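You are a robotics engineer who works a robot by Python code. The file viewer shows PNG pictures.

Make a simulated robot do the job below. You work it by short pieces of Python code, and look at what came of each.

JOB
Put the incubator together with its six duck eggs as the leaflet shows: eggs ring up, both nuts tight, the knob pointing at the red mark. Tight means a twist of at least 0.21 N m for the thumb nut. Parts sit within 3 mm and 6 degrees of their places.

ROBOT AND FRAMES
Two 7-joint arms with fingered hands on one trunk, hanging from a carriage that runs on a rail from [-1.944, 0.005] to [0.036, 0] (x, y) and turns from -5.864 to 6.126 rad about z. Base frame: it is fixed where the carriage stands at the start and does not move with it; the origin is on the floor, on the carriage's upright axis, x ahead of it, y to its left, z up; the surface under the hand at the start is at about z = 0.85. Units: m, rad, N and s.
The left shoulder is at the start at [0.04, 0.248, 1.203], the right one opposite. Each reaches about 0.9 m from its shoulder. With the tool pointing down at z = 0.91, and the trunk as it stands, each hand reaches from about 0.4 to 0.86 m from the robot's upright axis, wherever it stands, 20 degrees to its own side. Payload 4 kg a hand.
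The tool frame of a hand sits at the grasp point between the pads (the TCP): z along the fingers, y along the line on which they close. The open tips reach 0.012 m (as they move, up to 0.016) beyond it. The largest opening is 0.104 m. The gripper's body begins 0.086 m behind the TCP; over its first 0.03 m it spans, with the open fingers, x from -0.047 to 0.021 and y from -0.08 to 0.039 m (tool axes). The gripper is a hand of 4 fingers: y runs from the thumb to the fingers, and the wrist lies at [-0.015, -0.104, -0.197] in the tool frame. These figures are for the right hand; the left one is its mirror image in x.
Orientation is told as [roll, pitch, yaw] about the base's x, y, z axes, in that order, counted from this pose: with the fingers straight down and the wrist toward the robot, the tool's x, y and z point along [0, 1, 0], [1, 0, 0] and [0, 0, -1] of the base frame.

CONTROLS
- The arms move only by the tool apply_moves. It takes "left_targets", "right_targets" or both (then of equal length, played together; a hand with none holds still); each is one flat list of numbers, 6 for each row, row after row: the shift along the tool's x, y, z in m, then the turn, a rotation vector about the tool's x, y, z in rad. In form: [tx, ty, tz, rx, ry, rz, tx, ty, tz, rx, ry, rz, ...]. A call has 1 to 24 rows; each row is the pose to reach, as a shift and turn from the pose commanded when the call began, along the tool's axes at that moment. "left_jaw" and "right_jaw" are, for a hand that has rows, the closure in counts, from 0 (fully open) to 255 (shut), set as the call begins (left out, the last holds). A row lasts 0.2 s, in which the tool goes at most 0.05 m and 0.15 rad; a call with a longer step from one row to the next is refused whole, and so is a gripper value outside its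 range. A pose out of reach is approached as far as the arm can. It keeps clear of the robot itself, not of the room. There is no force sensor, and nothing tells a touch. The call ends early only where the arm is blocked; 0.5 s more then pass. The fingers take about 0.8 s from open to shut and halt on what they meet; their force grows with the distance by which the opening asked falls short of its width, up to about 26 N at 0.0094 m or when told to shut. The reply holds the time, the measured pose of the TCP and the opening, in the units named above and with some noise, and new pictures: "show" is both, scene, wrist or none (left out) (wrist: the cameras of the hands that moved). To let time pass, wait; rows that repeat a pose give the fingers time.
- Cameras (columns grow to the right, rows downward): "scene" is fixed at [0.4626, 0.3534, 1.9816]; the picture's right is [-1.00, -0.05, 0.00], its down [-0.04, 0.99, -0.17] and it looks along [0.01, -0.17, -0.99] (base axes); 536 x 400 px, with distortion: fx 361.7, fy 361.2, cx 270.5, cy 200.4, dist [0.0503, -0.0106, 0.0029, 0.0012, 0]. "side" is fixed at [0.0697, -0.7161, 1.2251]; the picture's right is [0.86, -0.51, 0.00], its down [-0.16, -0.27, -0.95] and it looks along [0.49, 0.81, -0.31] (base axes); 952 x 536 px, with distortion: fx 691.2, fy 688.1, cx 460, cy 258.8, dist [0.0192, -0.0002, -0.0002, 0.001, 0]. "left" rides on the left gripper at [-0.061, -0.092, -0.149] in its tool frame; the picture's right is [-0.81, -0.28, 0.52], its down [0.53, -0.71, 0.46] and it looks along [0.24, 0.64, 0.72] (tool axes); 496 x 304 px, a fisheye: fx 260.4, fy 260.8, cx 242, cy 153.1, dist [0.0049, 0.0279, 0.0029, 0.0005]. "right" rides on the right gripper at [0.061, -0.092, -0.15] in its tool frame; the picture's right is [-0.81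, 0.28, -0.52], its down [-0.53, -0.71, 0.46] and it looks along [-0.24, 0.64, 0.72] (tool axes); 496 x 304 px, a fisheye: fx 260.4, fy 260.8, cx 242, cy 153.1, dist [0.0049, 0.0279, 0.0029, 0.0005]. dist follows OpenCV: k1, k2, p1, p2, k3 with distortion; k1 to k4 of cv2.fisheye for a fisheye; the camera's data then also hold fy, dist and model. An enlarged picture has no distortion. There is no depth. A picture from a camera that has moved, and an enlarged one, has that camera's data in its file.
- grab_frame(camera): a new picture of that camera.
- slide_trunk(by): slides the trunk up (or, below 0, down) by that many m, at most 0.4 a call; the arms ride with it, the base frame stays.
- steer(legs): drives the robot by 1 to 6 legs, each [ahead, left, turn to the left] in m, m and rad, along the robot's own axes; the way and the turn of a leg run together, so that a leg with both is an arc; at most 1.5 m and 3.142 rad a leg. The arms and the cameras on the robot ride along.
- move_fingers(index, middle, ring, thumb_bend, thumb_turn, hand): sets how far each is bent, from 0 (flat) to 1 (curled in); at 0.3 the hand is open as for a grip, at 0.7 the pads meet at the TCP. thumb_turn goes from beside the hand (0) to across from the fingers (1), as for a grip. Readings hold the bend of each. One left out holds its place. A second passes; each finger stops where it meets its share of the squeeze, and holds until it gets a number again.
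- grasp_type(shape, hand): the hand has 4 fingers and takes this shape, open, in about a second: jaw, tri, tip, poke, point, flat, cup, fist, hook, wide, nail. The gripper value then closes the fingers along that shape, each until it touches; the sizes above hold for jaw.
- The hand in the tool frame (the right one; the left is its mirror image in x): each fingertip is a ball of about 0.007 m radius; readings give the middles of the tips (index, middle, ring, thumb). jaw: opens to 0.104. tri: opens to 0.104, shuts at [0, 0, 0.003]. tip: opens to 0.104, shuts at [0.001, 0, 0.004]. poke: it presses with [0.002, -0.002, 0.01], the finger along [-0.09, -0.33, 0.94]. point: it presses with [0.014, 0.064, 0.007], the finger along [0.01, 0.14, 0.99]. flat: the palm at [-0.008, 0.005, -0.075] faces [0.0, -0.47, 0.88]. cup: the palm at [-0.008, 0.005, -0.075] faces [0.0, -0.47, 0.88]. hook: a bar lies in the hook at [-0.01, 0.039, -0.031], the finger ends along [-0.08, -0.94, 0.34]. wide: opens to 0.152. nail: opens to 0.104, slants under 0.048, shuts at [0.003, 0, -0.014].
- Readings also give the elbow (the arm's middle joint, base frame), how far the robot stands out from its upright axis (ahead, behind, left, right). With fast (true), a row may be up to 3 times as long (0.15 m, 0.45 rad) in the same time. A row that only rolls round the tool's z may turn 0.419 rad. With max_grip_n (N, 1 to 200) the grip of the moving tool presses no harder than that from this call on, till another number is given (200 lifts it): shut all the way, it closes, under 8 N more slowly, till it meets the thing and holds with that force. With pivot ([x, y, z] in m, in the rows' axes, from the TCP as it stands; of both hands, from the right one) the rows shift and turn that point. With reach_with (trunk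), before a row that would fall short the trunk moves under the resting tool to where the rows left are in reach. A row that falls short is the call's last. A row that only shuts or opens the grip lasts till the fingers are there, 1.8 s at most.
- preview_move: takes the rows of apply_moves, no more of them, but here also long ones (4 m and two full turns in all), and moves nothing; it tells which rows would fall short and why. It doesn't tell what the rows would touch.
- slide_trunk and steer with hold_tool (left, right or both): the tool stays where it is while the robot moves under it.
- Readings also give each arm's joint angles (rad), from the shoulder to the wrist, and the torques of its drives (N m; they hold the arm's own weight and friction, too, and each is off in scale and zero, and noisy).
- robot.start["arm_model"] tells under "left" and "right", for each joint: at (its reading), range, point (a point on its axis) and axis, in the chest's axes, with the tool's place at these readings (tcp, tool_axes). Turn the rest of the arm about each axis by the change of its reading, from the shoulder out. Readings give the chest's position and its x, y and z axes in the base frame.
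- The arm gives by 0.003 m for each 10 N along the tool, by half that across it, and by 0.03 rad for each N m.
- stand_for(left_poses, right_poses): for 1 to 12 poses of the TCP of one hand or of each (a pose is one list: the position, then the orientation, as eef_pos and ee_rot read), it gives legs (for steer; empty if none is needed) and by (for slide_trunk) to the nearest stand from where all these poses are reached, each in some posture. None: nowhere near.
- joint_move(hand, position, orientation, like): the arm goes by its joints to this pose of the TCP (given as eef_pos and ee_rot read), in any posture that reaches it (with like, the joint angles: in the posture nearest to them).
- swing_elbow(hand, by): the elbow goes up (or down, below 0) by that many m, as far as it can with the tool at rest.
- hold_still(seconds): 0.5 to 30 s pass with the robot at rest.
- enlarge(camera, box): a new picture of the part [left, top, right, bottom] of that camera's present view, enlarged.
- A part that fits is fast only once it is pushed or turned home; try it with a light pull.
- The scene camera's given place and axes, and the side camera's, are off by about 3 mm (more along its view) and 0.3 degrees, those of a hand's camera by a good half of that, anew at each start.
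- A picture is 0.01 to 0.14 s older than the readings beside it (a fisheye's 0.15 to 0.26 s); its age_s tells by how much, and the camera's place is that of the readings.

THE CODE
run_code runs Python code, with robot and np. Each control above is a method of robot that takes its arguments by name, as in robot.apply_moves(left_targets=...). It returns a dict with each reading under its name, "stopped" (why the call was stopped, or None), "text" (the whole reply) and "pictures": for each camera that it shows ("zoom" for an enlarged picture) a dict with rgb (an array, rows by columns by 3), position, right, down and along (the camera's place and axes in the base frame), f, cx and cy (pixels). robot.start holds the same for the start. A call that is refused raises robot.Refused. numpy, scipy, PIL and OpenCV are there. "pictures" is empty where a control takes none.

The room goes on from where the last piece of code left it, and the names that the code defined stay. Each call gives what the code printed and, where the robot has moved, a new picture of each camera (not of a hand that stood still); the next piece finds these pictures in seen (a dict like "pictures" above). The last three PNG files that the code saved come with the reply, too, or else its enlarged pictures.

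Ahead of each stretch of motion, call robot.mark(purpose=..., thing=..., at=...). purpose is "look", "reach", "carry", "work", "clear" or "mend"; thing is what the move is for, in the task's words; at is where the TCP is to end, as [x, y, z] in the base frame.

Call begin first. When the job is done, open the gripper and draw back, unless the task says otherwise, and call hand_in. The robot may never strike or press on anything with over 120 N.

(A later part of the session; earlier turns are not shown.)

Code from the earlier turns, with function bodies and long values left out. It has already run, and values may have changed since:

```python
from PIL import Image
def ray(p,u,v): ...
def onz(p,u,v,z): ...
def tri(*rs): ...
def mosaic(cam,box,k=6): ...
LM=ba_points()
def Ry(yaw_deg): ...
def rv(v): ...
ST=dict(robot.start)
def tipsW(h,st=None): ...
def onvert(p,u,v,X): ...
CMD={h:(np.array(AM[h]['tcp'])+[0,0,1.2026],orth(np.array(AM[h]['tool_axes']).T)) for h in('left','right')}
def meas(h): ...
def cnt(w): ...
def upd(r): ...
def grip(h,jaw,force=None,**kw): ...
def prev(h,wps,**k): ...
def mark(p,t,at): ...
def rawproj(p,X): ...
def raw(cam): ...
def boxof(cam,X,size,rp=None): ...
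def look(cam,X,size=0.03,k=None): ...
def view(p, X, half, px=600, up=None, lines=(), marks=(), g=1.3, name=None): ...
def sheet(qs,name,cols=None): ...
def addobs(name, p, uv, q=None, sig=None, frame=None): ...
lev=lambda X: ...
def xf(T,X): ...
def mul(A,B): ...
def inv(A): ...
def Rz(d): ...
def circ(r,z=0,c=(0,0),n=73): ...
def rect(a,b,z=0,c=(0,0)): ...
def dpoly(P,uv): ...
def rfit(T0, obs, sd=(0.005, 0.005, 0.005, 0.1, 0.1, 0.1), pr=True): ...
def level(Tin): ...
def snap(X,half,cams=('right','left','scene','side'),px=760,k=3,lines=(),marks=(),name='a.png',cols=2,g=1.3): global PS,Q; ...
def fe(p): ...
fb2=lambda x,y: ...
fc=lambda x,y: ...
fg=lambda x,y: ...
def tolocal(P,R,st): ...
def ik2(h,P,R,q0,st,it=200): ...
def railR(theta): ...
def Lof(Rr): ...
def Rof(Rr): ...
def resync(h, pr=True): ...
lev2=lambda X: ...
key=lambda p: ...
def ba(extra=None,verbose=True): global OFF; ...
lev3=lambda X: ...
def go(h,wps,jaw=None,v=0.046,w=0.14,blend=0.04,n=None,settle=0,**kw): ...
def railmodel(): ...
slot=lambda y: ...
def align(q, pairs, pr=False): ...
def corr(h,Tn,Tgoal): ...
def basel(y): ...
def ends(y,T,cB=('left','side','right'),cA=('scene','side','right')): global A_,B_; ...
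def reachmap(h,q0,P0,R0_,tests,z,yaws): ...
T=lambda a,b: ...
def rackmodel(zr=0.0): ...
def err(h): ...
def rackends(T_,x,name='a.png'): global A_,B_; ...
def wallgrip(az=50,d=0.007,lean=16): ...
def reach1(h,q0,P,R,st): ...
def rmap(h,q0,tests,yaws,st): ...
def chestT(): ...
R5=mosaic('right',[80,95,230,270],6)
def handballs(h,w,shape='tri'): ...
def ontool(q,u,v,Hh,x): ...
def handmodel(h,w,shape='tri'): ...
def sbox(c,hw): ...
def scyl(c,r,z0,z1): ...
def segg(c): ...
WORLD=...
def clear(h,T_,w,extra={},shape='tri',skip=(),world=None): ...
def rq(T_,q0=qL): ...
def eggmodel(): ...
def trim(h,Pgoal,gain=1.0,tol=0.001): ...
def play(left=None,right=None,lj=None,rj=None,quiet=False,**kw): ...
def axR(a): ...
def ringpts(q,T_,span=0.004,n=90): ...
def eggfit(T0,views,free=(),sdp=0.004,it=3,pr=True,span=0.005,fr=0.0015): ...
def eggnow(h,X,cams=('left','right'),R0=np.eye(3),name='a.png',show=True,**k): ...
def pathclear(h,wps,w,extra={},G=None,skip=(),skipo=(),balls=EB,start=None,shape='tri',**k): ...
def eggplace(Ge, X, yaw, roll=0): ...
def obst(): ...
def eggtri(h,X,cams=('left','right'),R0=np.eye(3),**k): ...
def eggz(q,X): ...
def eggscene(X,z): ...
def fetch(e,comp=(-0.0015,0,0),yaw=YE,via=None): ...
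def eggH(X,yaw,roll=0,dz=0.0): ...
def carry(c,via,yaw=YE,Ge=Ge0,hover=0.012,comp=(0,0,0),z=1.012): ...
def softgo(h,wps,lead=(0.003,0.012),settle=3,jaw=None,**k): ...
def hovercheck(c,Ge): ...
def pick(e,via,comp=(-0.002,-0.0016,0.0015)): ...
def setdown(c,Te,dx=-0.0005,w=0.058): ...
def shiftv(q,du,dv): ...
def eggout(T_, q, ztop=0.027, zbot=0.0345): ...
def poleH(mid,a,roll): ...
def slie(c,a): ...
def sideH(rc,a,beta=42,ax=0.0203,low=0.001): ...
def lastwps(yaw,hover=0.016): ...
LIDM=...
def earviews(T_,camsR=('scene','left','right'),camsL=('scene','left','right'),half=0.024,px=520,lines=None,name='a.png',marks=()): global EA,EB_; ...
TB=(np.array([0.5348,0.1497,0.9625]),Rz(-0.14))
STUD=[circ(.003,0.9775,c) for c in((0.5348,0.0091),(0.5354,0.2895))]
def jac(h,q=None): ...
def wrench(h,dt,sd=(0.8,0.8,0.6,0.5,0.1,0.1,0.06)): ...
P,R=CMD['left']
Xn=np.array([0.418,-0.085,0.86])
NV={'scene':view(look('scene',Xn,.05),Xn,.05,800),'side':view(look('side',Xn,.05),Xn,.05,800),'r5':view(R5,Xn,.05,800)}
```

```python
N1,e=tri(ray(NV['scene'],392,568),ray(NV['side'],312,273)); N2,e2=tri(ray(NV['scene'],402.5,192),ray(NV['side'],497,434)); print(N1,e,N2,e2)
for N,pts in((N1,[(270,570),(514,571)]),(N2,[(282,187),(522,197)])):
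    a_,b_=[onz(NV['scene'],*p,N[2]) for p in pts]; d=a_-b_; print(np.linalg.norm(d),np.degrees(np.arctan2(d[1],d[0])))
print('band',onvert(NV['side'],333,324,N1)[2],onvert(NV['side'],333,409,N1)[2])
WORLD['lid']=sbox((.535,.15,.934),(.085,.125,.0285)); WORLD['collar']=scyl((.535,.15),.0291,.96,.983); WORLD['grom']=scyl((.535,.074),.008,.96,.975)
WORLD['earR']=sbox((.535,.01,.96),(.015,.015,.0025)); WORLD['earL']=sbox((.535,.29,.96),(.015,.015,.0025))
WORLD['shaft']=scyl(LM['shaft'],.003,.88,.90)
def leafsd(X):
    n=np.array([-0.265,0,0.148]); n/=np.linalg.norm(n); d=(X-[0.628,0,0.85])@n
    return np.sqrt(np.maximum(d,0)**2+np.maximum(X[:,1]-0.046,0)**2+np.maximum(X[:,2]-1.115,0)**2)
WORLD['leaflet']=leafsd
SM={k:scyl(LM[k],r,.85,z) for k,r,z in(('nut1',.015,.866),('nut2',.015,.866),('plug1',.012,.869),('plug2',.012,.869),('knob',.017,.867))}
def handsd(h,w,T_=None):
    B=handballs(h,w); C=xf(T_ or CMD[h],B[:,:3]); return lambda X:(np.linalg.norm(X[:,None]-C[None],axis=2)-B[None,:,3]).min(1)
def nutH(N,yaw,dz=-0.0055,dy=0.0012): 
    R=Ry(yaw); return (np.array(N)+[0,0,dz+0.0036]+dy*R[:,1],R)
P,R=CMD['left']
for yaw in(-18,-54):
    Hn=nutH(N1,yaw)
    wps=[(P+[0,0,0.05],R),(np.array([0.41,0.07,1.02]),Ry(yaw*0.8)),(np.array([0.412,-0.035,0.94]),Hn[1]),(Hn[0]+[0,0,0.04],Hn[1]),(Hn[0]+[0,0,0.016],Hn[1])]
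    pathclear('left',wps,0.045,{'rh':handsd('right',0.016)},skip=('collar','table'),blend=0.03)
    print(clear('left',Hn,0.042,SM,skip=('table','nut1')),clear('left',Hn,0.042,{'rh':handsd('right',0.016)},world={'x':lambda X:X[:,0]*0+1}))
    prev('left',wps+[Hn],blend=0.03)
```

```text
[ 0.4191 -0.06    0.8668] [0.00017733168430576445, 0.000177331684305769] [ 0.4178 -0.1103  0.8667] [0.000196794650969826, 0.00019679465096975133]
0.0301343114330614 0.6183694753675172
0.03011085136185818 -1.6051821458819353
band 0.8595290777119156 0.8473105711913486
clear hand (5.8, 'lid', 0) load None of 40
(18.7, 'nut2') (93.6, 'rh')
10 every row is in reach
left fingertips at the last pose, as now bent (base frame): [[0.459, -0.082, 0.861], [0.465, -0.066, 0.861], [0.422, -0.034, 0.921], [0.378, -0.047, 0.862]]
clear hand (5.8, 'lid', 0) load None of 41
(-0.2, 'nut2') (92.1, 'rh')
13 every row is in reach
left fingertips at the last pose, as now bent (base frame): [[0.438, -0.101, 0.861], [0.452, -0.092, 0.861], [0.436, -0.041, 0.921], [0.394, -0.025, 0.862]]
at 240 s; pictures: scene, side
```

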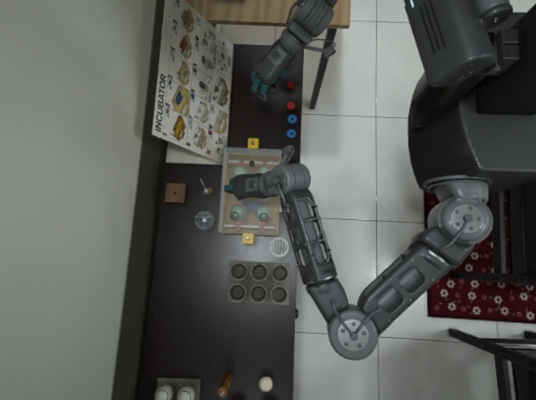

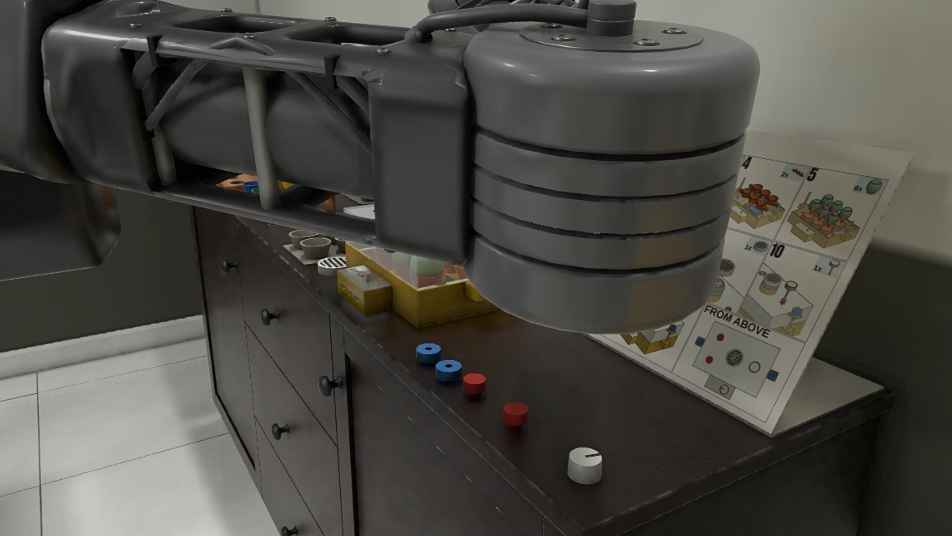

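```python
import inspect
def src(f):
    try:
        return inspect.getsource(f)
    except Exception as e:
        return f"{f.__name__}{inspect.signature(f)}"
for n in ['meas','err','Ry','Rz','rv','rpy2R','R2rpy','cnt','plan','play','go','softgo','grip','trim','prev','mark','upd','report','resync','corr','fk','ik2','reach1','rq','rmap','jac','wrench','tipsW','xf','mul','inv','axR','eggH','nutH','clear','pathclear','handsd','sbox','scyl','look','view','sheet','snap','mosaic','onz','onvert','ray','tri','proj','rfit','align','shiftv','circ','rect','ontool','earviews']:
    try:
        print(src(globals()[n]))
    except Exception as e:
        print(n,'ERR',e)
print(LM)
print(CMD)
```

```text
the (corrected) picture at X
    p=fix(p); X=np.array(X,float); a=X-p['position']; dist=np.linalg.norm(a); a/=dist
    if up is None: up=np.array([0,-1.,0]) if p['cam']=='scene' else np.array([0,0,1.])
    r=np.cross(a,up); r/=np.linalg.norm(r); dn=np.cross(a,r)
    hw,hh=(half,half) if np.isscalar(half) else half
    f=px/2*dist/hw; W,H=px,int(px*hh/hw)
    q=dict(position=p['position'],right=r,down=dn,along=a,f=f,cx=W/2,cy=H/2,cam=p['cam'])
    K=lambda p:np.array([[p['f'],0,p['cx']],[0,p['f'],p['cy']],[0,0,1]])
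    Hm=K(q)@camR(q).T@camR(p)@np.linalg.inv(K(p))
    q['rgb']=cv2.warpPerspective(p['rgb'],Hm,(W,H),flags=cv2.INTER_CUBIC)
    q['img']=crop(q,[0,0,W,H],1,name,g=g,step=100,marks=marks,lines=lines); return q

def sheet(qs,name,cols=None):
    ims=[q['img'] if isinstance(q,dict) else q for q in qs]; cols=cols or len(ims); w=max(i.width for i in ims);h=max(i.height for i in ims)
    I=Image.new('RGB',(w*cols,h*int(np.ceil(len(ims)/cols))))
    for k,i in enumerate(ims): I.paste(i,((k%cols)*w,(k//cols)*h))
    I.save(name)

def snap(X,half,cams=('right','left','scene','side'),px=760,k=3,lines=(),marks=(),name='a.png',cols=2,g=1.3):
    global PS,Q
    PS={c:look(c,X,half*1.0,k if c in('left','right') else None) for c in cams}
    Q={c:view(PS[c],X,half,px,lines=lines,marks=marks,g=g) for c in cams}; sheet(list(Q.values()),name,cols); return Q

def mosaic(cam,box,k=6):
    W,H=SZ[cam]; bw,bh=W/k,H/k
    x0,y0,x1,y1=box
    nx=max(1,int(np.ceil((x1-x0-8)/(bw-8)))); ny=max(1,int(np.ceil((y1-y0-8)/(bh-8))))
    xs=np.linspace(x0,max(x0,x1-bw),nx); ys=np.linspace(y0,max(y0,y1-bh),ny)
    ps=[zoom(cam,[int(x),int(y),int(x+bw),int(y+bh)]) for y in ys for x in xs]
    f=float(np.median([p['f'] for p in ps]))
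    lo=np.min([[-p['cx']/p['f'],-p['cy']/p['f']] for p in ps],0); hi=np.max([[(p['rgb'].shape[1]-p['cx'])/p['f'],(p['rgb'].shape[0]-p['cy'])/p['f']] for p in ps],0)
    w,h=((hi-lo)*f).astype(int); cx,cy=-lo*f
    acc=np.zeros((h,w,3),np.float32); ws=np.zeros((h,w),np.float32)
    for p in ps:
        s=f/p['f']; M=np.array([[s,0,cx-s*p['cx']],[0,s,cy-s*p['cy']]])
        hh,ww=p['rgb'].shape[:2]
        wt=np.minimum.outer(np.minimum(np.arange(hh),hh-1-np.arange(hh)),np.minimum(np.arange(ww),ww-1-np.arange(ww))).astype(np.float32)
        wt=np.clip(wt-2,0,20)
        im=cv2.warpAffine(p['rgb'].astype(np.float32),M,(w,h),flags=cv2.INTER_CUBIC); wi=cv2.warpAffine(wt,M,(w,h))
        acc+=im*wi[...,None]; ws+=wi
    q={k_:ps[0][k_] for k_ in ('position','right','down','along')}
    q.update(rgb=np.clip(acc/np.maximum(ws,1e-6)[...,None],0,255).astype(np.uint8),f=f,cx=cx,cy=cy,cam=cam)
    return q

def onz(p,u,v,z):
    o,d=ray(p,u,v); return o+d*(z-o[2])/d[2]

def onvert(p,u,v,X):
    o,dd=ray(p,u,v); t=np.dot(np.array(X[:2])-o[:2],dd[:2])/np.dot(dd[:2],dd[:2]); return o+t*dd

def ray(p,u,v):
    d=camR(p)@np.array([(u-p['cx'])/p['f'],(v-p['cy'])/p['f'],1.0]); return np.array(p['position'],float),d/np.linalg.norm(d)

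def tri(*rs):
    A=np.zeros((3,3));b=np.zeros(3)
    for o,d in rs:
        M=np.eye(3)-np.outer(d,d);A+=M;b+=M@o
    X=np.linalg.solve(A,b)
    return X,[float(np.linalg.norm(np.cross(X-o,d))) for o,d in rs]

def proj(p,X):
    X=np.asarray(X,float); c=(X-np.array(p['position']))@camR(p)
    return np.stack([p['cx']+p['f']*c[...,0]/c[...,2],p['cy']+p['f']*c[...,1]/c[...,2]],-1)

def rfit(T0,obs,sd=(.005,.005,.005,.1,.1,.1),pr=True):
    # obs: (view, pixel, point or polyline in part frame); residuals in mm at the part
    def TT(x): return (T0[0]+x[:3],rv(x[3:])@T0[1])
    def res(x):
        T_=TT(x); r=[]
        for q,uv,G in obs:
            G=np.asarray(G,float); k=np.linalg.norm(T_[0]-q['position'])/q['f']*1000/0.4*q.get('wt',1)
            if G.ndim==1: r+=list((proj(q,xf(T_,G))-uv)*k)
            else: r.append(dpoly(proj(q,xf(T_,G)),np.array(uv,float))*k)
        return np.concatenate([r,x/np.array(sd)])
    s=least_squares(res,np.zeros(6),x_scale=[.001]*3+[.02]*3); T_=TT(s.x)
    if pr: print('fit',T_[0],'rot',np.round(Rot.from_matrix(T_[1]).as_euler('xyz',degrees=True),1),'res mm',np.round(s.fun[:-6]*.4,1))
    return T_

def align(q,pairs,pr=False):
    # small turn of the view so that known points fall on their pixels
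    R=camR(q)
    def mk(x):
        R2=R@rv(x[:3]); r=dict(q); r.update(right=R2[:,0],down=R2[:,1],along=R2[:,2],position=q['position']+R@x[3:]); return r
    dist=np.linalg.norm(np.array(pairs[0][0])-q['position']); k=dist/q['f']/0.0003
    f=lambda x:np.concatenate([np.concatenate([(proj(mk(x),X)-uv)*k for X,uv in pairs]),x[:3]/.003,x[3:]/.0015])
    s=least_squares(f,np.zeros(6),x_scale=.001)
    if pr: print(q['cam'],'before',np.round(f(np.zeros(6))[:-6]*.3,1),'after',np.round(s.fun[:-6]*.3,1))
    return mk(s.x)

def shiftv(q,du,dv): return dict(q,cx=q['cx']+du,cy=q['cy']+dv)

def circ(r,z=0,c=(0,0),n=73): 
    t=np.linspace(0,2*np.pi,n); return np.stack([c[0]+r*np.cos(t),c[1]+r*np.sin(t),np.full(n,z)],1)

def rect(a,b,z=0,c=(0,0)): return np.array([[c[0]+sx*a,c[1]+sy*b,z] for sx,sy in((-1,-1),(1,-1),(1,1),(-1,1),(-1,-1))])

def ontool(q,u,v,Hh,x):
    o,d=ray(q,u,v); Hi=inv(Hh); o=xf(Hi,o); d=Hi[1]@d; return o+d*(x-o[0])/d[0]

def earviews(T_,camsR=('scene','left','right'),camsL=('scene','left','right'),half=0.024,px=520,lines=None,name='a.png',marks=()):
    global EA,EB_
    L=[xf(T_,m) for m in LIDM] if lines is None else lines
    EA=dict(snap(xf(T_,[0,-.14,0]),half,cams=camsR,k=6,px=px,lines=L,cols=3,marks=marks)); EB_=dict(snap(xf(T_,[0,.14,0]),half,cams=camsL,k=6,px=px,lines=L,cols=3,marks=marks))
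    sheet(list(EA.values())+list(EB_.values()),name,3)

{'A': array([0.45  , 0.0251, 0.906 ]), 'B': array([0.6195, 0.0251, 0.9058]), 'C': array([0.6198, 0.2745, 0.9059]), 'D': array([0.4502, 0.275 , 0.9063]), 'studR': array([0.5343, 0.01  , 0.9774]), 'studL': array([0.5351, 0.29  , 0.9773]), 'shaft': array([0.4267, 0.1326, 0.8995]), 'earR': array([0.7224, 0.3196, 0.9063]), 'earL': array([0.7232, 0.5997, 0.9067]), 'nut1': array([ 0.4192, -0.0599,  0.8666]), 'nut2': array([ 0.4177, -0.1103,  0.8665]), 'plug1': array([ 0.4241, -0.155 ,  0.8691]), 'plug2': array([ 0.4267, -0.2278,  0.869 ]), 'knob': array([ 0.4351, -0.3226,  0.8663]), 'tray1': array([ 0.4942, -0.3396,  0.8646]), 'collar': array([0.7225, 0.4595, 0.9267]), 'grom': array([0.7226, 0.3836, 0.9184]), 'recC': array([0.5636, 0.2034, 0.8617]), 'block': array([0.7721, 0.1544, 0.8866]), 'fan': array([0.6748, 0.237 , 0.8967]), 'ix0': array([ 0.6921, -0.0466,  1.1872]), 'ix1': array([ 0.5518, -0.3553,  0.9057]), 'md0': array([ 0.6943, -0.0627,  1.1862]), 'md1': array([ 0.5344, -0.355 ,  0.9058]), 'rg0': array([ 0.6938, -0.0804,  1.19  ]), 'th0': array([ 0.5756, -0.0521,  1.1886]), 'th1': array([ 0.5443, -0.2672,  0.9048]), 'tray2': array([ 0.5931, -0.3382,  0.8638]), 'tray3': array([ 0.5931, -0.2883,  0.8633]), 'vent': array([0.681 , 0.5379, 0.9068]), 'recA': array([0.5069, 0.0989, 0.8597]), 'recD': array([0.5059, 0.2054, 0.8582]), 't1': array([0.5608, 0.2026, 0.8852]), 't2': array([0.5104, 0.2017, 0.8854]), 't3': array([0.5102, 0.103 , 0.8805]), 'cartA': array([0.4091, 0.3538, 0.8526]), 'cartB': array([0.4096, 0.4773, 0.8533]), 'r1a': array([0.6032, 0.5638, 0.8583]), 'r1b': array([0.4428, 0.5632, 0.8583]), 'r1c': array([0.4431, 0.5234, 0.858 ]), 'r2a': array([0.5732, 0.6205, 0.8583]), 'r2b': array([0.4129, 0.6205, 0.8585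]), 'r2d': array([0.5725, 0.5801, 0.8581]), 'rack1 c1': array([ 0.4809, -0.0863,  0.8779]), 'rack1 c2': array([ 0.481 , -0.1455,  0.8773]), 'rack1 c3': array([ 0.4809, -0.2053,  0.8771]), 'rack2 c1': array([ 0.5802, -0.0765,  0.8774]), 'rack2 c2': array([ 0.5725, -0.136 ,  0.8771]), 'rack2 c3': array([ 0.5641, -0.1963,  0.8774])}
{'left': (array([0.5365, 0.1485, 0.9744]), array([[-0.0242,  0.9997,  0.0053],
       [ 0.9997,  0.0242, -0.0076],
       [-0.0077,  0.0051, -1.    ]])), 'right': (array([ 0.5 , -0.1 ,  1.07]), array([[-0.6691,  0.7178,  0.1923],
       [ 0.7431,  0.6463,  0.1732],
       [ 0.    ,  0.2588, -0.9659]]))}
at 240 s; pictures: none, as the robot has not moved
```

```python
S1=mosaic('scene',[0,0,536,400],3)
Image.fromarray(S1['rgb']).save('a.png')
print(S1['rgb'].shape)
lf=look('scene',[0.70,-0.16,0.98],0.26,6)
q=view(lf,[0.70,-0.16,0.98],(0.25,0.2),1400,up=np.array([1.,0,0]))
q['img'].save('b.png')
print(ST['text'])
```

```text
(1178, 1586, 3)
time: 239.7
left_eef_pos: [0.5363, 0.1477, 0.9751]
left_ee_rot: [-0.008, -0.006, 0.023]
left_width: 0.0733
left_shape: tri
left_bend: [0.42, 0.42, 0.95, 0.43, 0.99]
left_fingertips: [[-0.0096, 0.0433, 0.0036], [0.0086, 0.0444, 0.0034], [0.0247, -0.0072, -0.0553], [-0.0001, -0.0453, 0.0036]]
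left_joint angles: [1.403, 0.913, -1.491, 2.171, 0.829, -1.398, 1.33]
left_joint torques: [12.58, 0.71, 8.25, 0.74, -0.6, 0.31, -0.02]
left_elbow: [0.2894, 0.4883, 1.1669]
right_eef_pos: [0.498, -0.0988, 1.0702]
right_ee_rot: [-0.003, -0.266, 0.73]
right_width: 0.0155
right_shape: tri
right_bend: [0.64, 0.64, 0.95, 0.64, 1.0]
right_fingertips: [[0.0096, 0.0152, 0.004], [-0.0094, 0.0135, 0.0037], [-0.0254, -0.0076, -0.056], [0.0002, -0.0152, 0.0034]]
right_joint angles: [1.375, 1.107, -1.271, 2.327, 1.114, -0.929, 0.609]
right_joint torques: [13.2, 1.08, 4.28, -0.67, -0.12, 1.0, 0.36]
right_elbow: [0.2435, -0.5252, 1.1804]
left joints allow a turn about the tool's z of: [4.014, -1.745]
trunk travel left (down, up): [-0.325, 0.438]
robot x, y, heading: [0.0327, -0.0059, 0.001]
stands out: [0.576, 0.094, 0.554, 0.595]
chest position: [0.0326, -0.0003, 1.2034]
chest axes: [[1.0, 0.0017, 0.0], [-0.0017, 1.0, 0.0], [0.0, 0.0, 1.0]]
at 240 s; pictures: a.png, b.png
```

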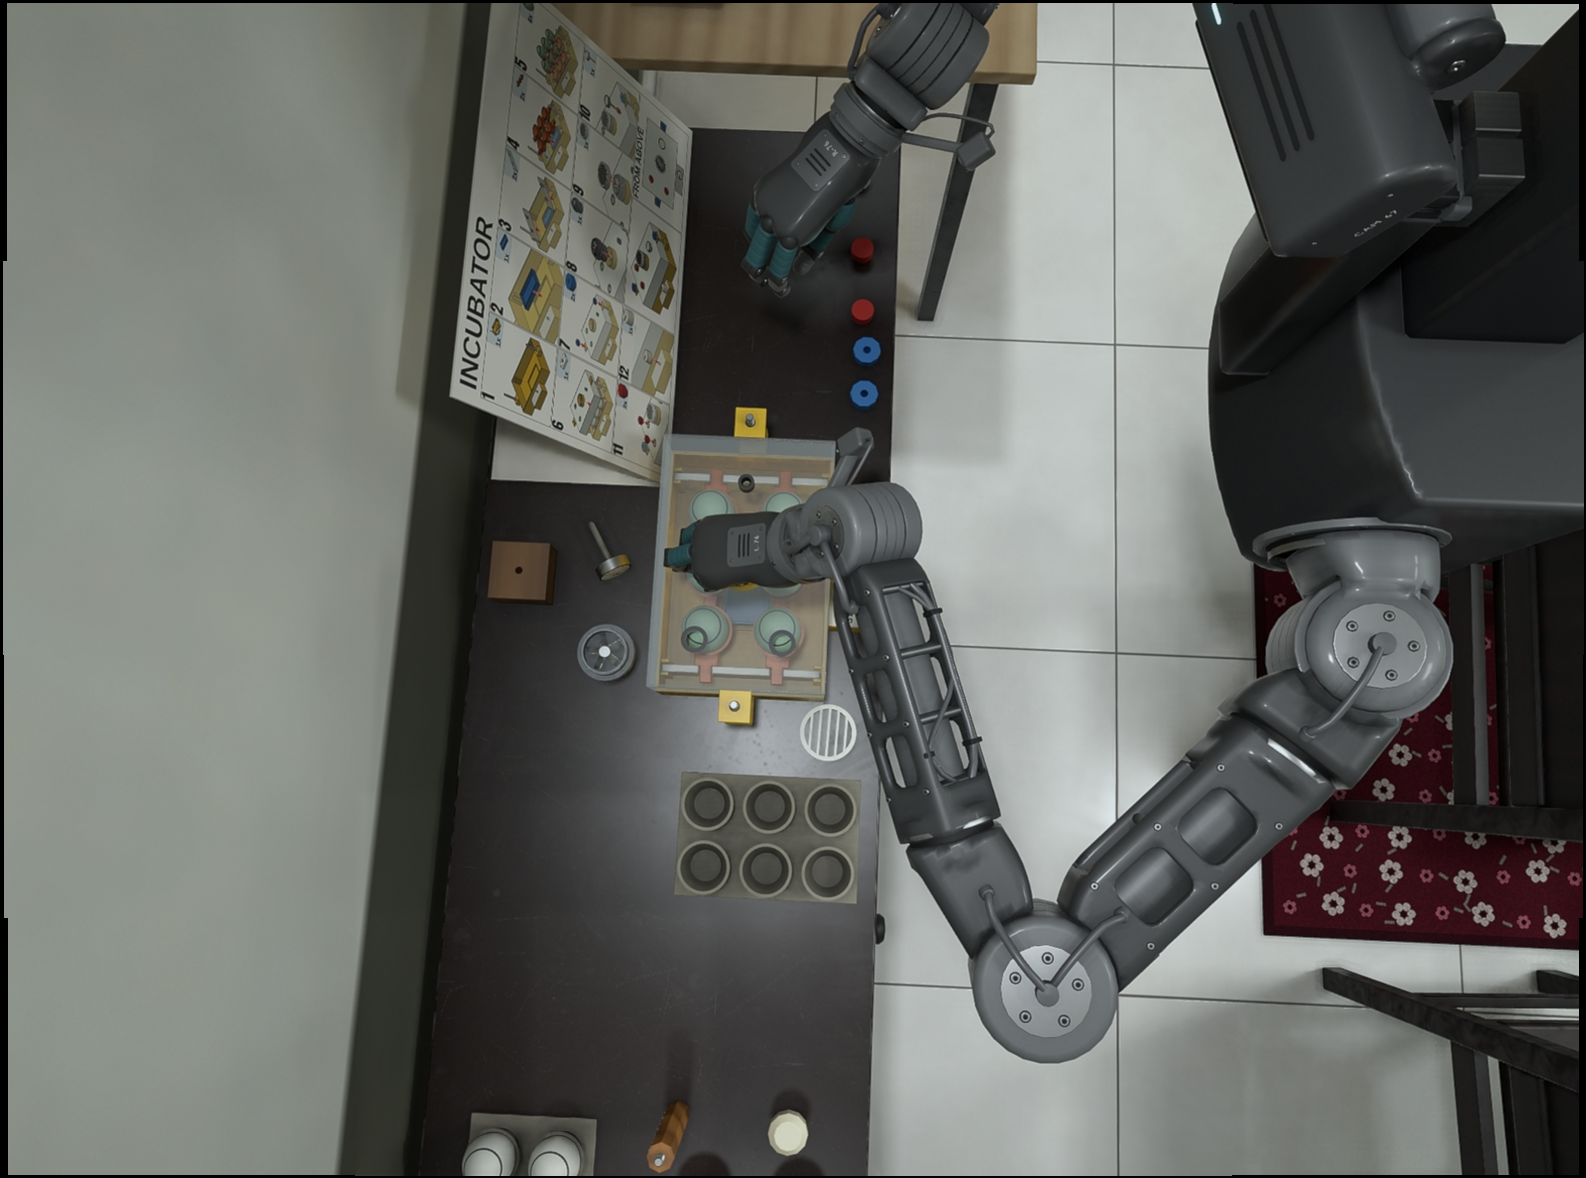

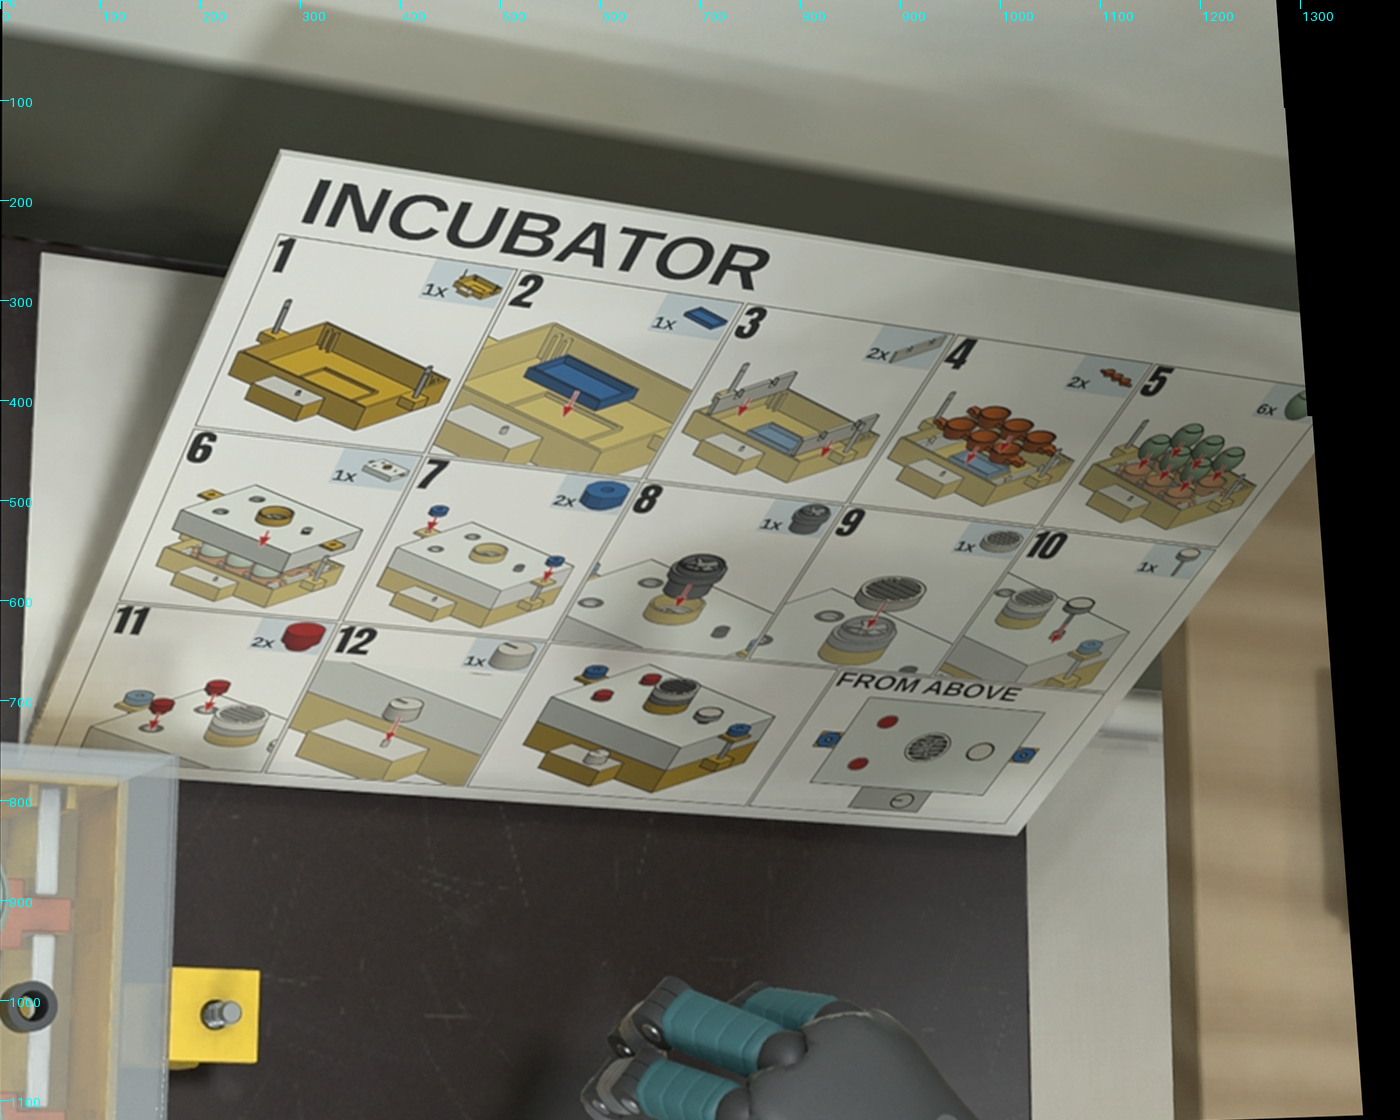

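```python
P,R=CMD['left']
Hn=nutH(N1,-18)
up=np.array([0,0,1.])
w1=[(P+[0,0,.03],R),(P+[-0.02,-0.012,.055],Ry(-2))]
pathclear('left',w1,0.073,skip=('lid','collar'),blend=0.02)
mark('clear','lid',w1[-1][0])
go('left',w1,blend=0.02,quiet=True)
wps=[(np.array([0.41,0.07,1.02]),Ry(-14)),(np.array([0.412,-0.035,0.94]),Hn[1]),(Hn[0]+0.04*up,Hn[1]),(Hn[0]+0.016*up,Hn[1])]
pathclear('left',wps,0.042,extra={**SM,'rh':handsd('right',0.0155)},blend=0.03)
mark('reach','thumb nut',Hn[0])
go('left',wps,jaw=cnt(0.042),blend=0.03,settle=2)
tw=tipsW('left'); print(tw)
L=[circ(0.015,0,(0,0))+N1,circ(0.0043)+N1]
snap(N1+[0,0,0.005],0.045,cams=('left','side','scene','right'),k=4,lines=L,marks=[tw[0],tw[1],tw[3]]);
```

```text
clear hand (62.1, 'base', 0) load None of 8
clear hand (8.8, 'nut1', 33) load None of 34
left t 243.1 P [ 0.4215 -0.0589  0.88  ] rpy [  0.   -0.1 -18. ] err mm [ 1.2  1.5 -0.9] deg [-0.02 -0.05 -0.05] w 0.0415 q [1.292, 0.365, -1.724, 2.119, 0.565, -1.45, 1.536]
   tips [[-0.0092, 0.0281, 0.0039], [0.0082, 0.0282, 0.0037], [0.0247, -0.0072, -0.0553], [-0.0004, -0.0284, 0.0033]] bend [0.54, 0.54, 0.95, 0.54, 1.0] tq [13.1, -1.17, 8.03, 2.66, -0.61, 0.24, 0.03]
[[ 0.4454 -0.0764  0.8761]
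 [ 0.4509 -0.0598  0.8763]
 [ 0.4223 -0.0332  0.9353]
 [ 0.3944 -0.0505  0.8767]]
at 243 s; pictures: scene, left, side, a.png
```

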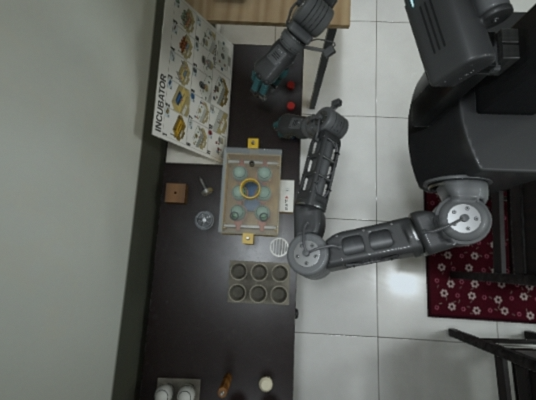

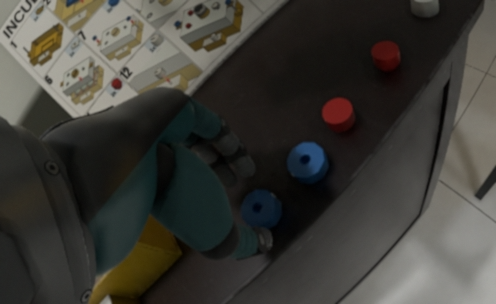

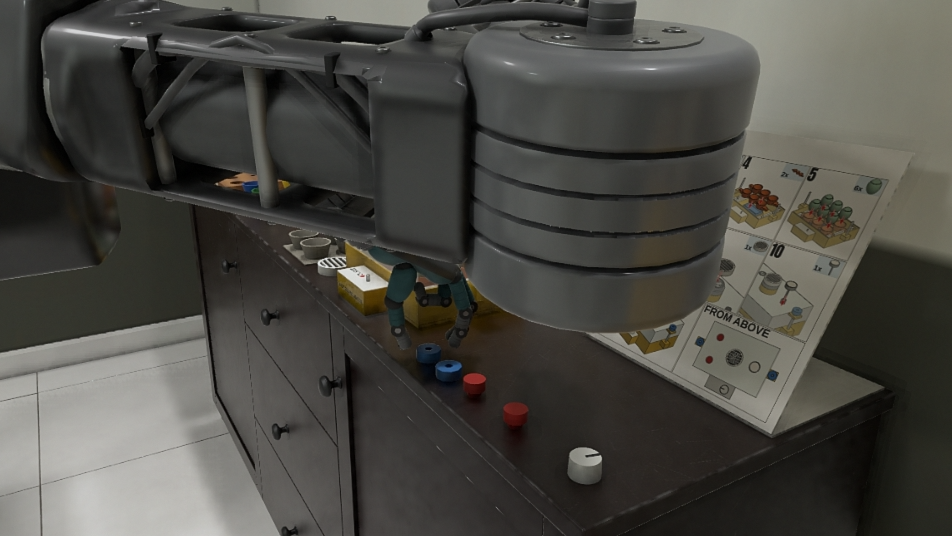

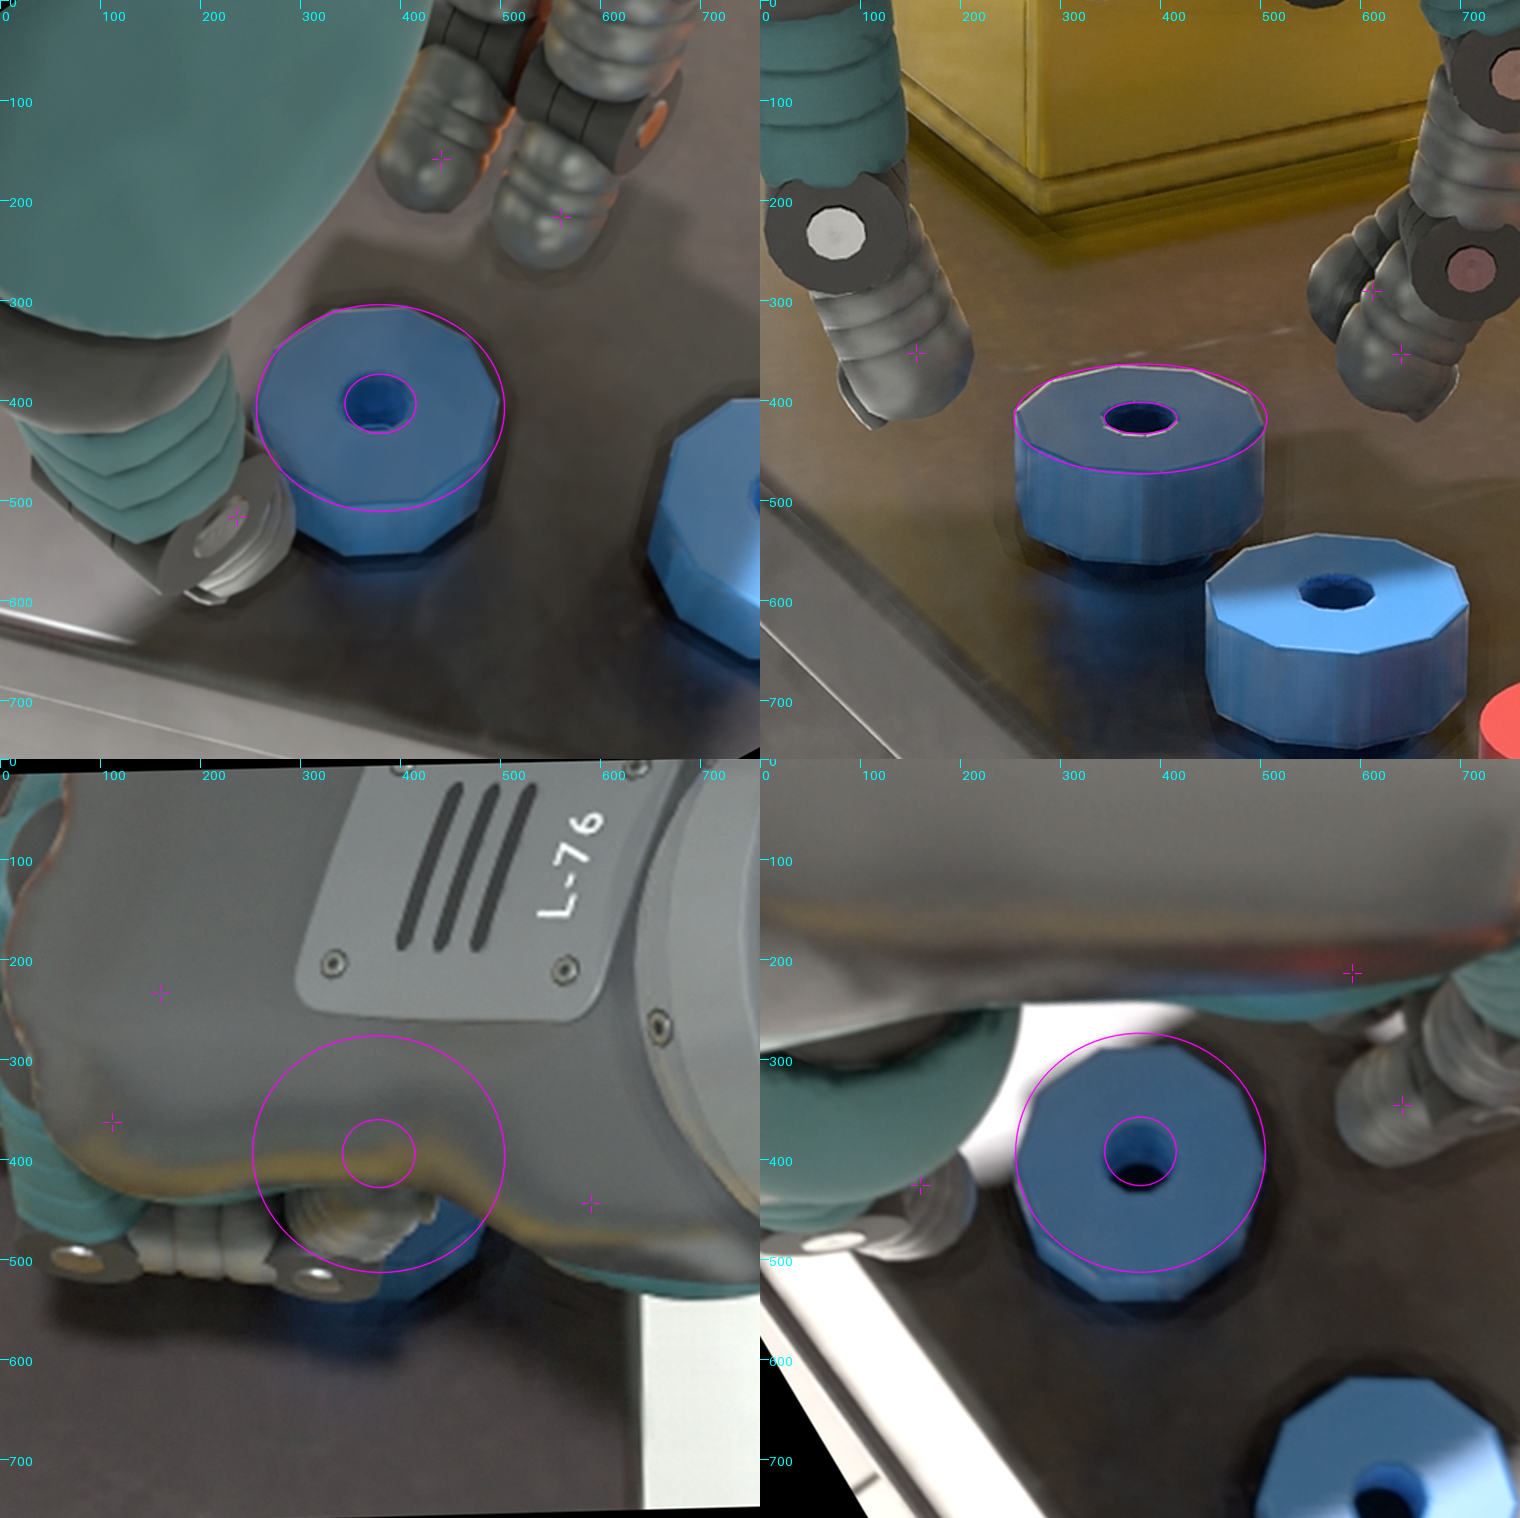

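```python
e=np.array([0.0012,0.0015,-0.0005])
go('left',[(Hn[0]-e,Hn[1])],v=0.012,settle=1)
print(np.round((meas('left')[0]-Hn[0])*1000,1))
d_=meas('left')[0]-Hn[0]
if np.linalg.norm(d_[:2])<0.002 and abs(d_[2])<0.0016:
    grip('left',255,12)
    tw=tipsW('left'); print(tw)
snap(N1+[0,0,0.0],0.035,cams=('left','side','right'),k=4,lines=L,marks=[tw[0],tw[1],tw[3]],px=600,cols=3);
```

```text
left t 244.0 P [ 0.4178 -0.0609  0.8657] rpy [ -0.1  -0.1 -18. ] err mm [-1.3  1.   0.3] deg [-0.07 -0.04 -0.05] w 0.0415 q [1.267, 0.358, -1.745, 2.103, 0.531, -1.438, 1.546]
   tips [[-0.0092, 0.0281, 0.0039], [0.0082, 0.0282, 0.0037], [0.0247, -0.0072, -0.0553], [-0.0004, -0.0284, 0.0033]] bend [0.54, 0.54, 0.95, 0.54, 1.0] tq [12.54, -1.14, 7.33, 1.81, -0.74, 0.21, -0.09]
[-2.5 -0.5  0.8]
at 244 s; pictures: scene, left, side, a.png
```

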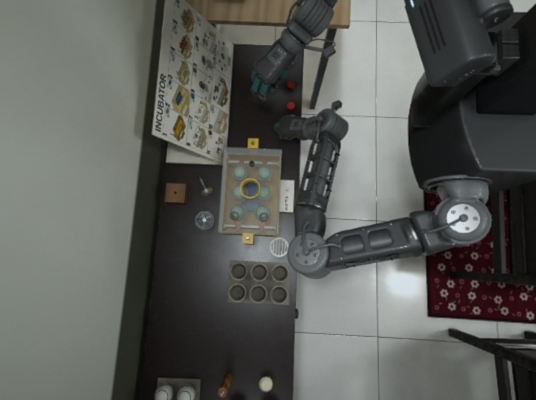

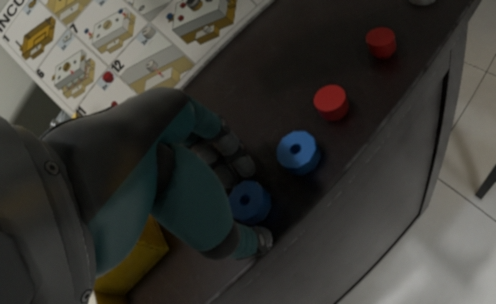

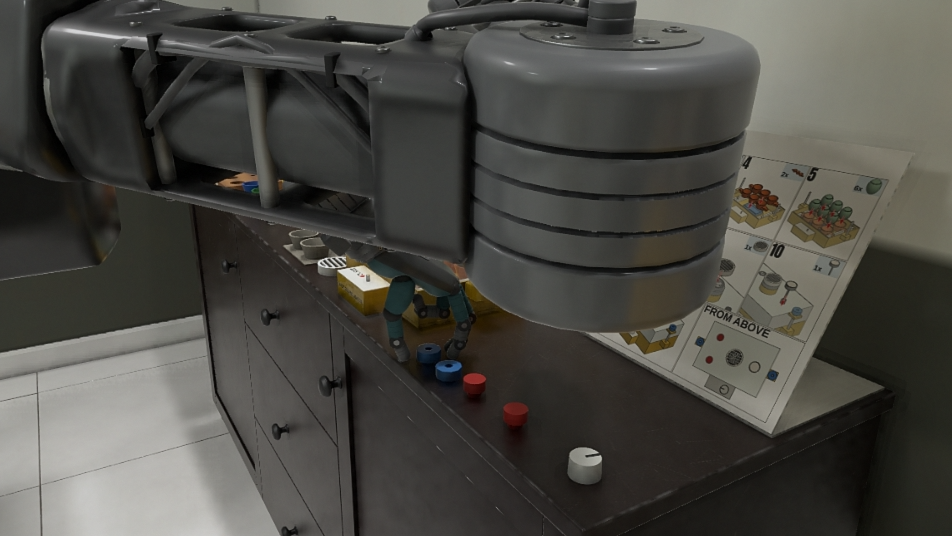

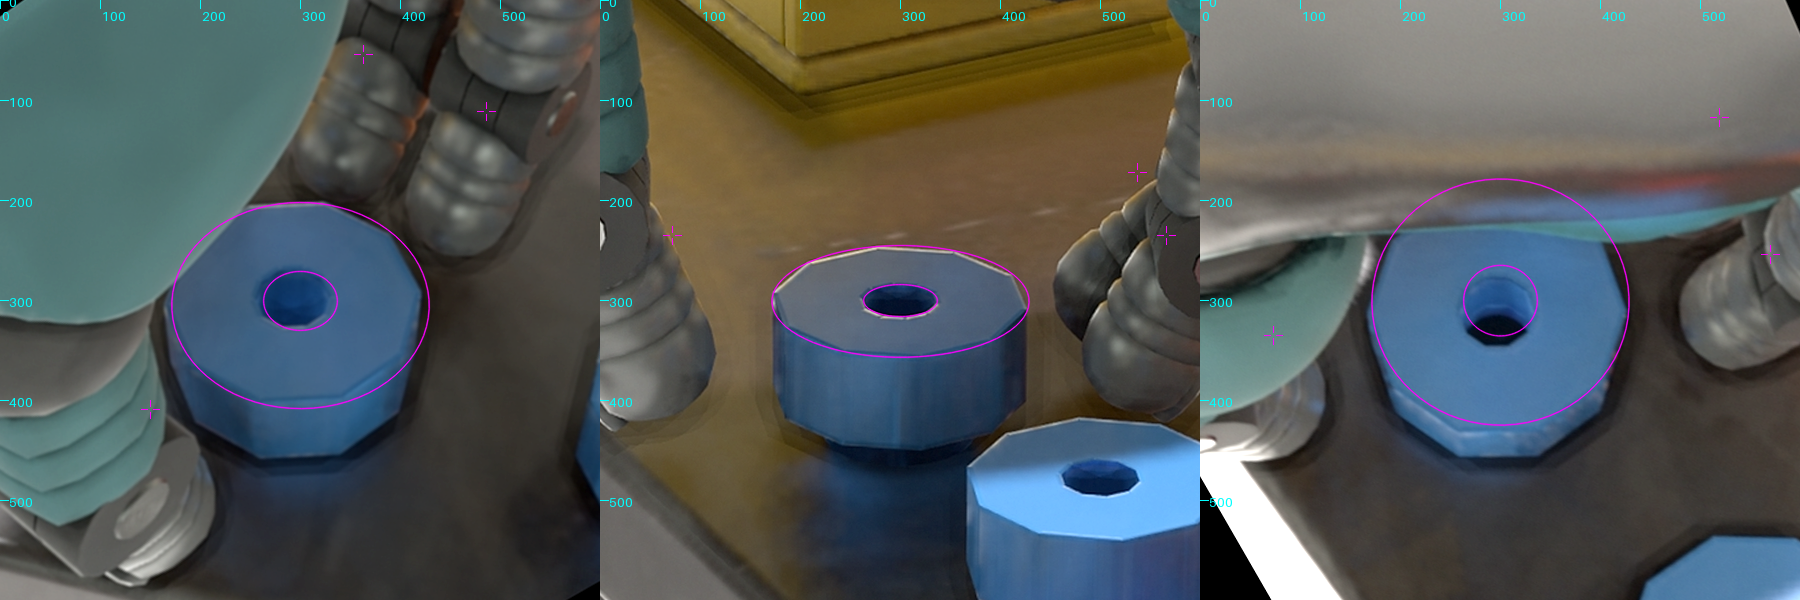

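```python
grip('left',255,12)
tw=tipsW('left'); print(tw)
snap(N1+[0,0,0.0],0.035,cams=('left','side','right'),k=4,lines=L,marks=[tw[0],tw[1],tw[3]],px=600,cols=3);
```

```text
left t 245.3 P [ 0.4181 -0.0607  0.8656] rpy [ -0.1  -0.1 -18. ] err mm [-1.   1.2  0.2] deg [-0.07 -0.04 -0.05] w 0.0218 q [1.267, 0.36, -1.744, 2.103, 0.532, -1.438, 1.546]
   tips [[-0.0087, 0.0177, 0.0034], [0.0096, 0.017, 0.004], [0.0245, -0.0072, -0.0568], [0.0, -0.0188, 0.0025]] bend [0.61, 0.62, 0.96, 0.61, 1.0] tq [12.73, -1.16, 7.66, 2.24, -0.59, 0.11, -0.02]
[[ 0.4322 -0.0745  0.8622]
 [ 0.4372 -0.0568  0.8616]
 [ 0.4188 -0.0351  0.9224]
 [ 0.4002 -0.0549  0.8631]]
at 245 s; pictures: scene, left, side, a.png
```

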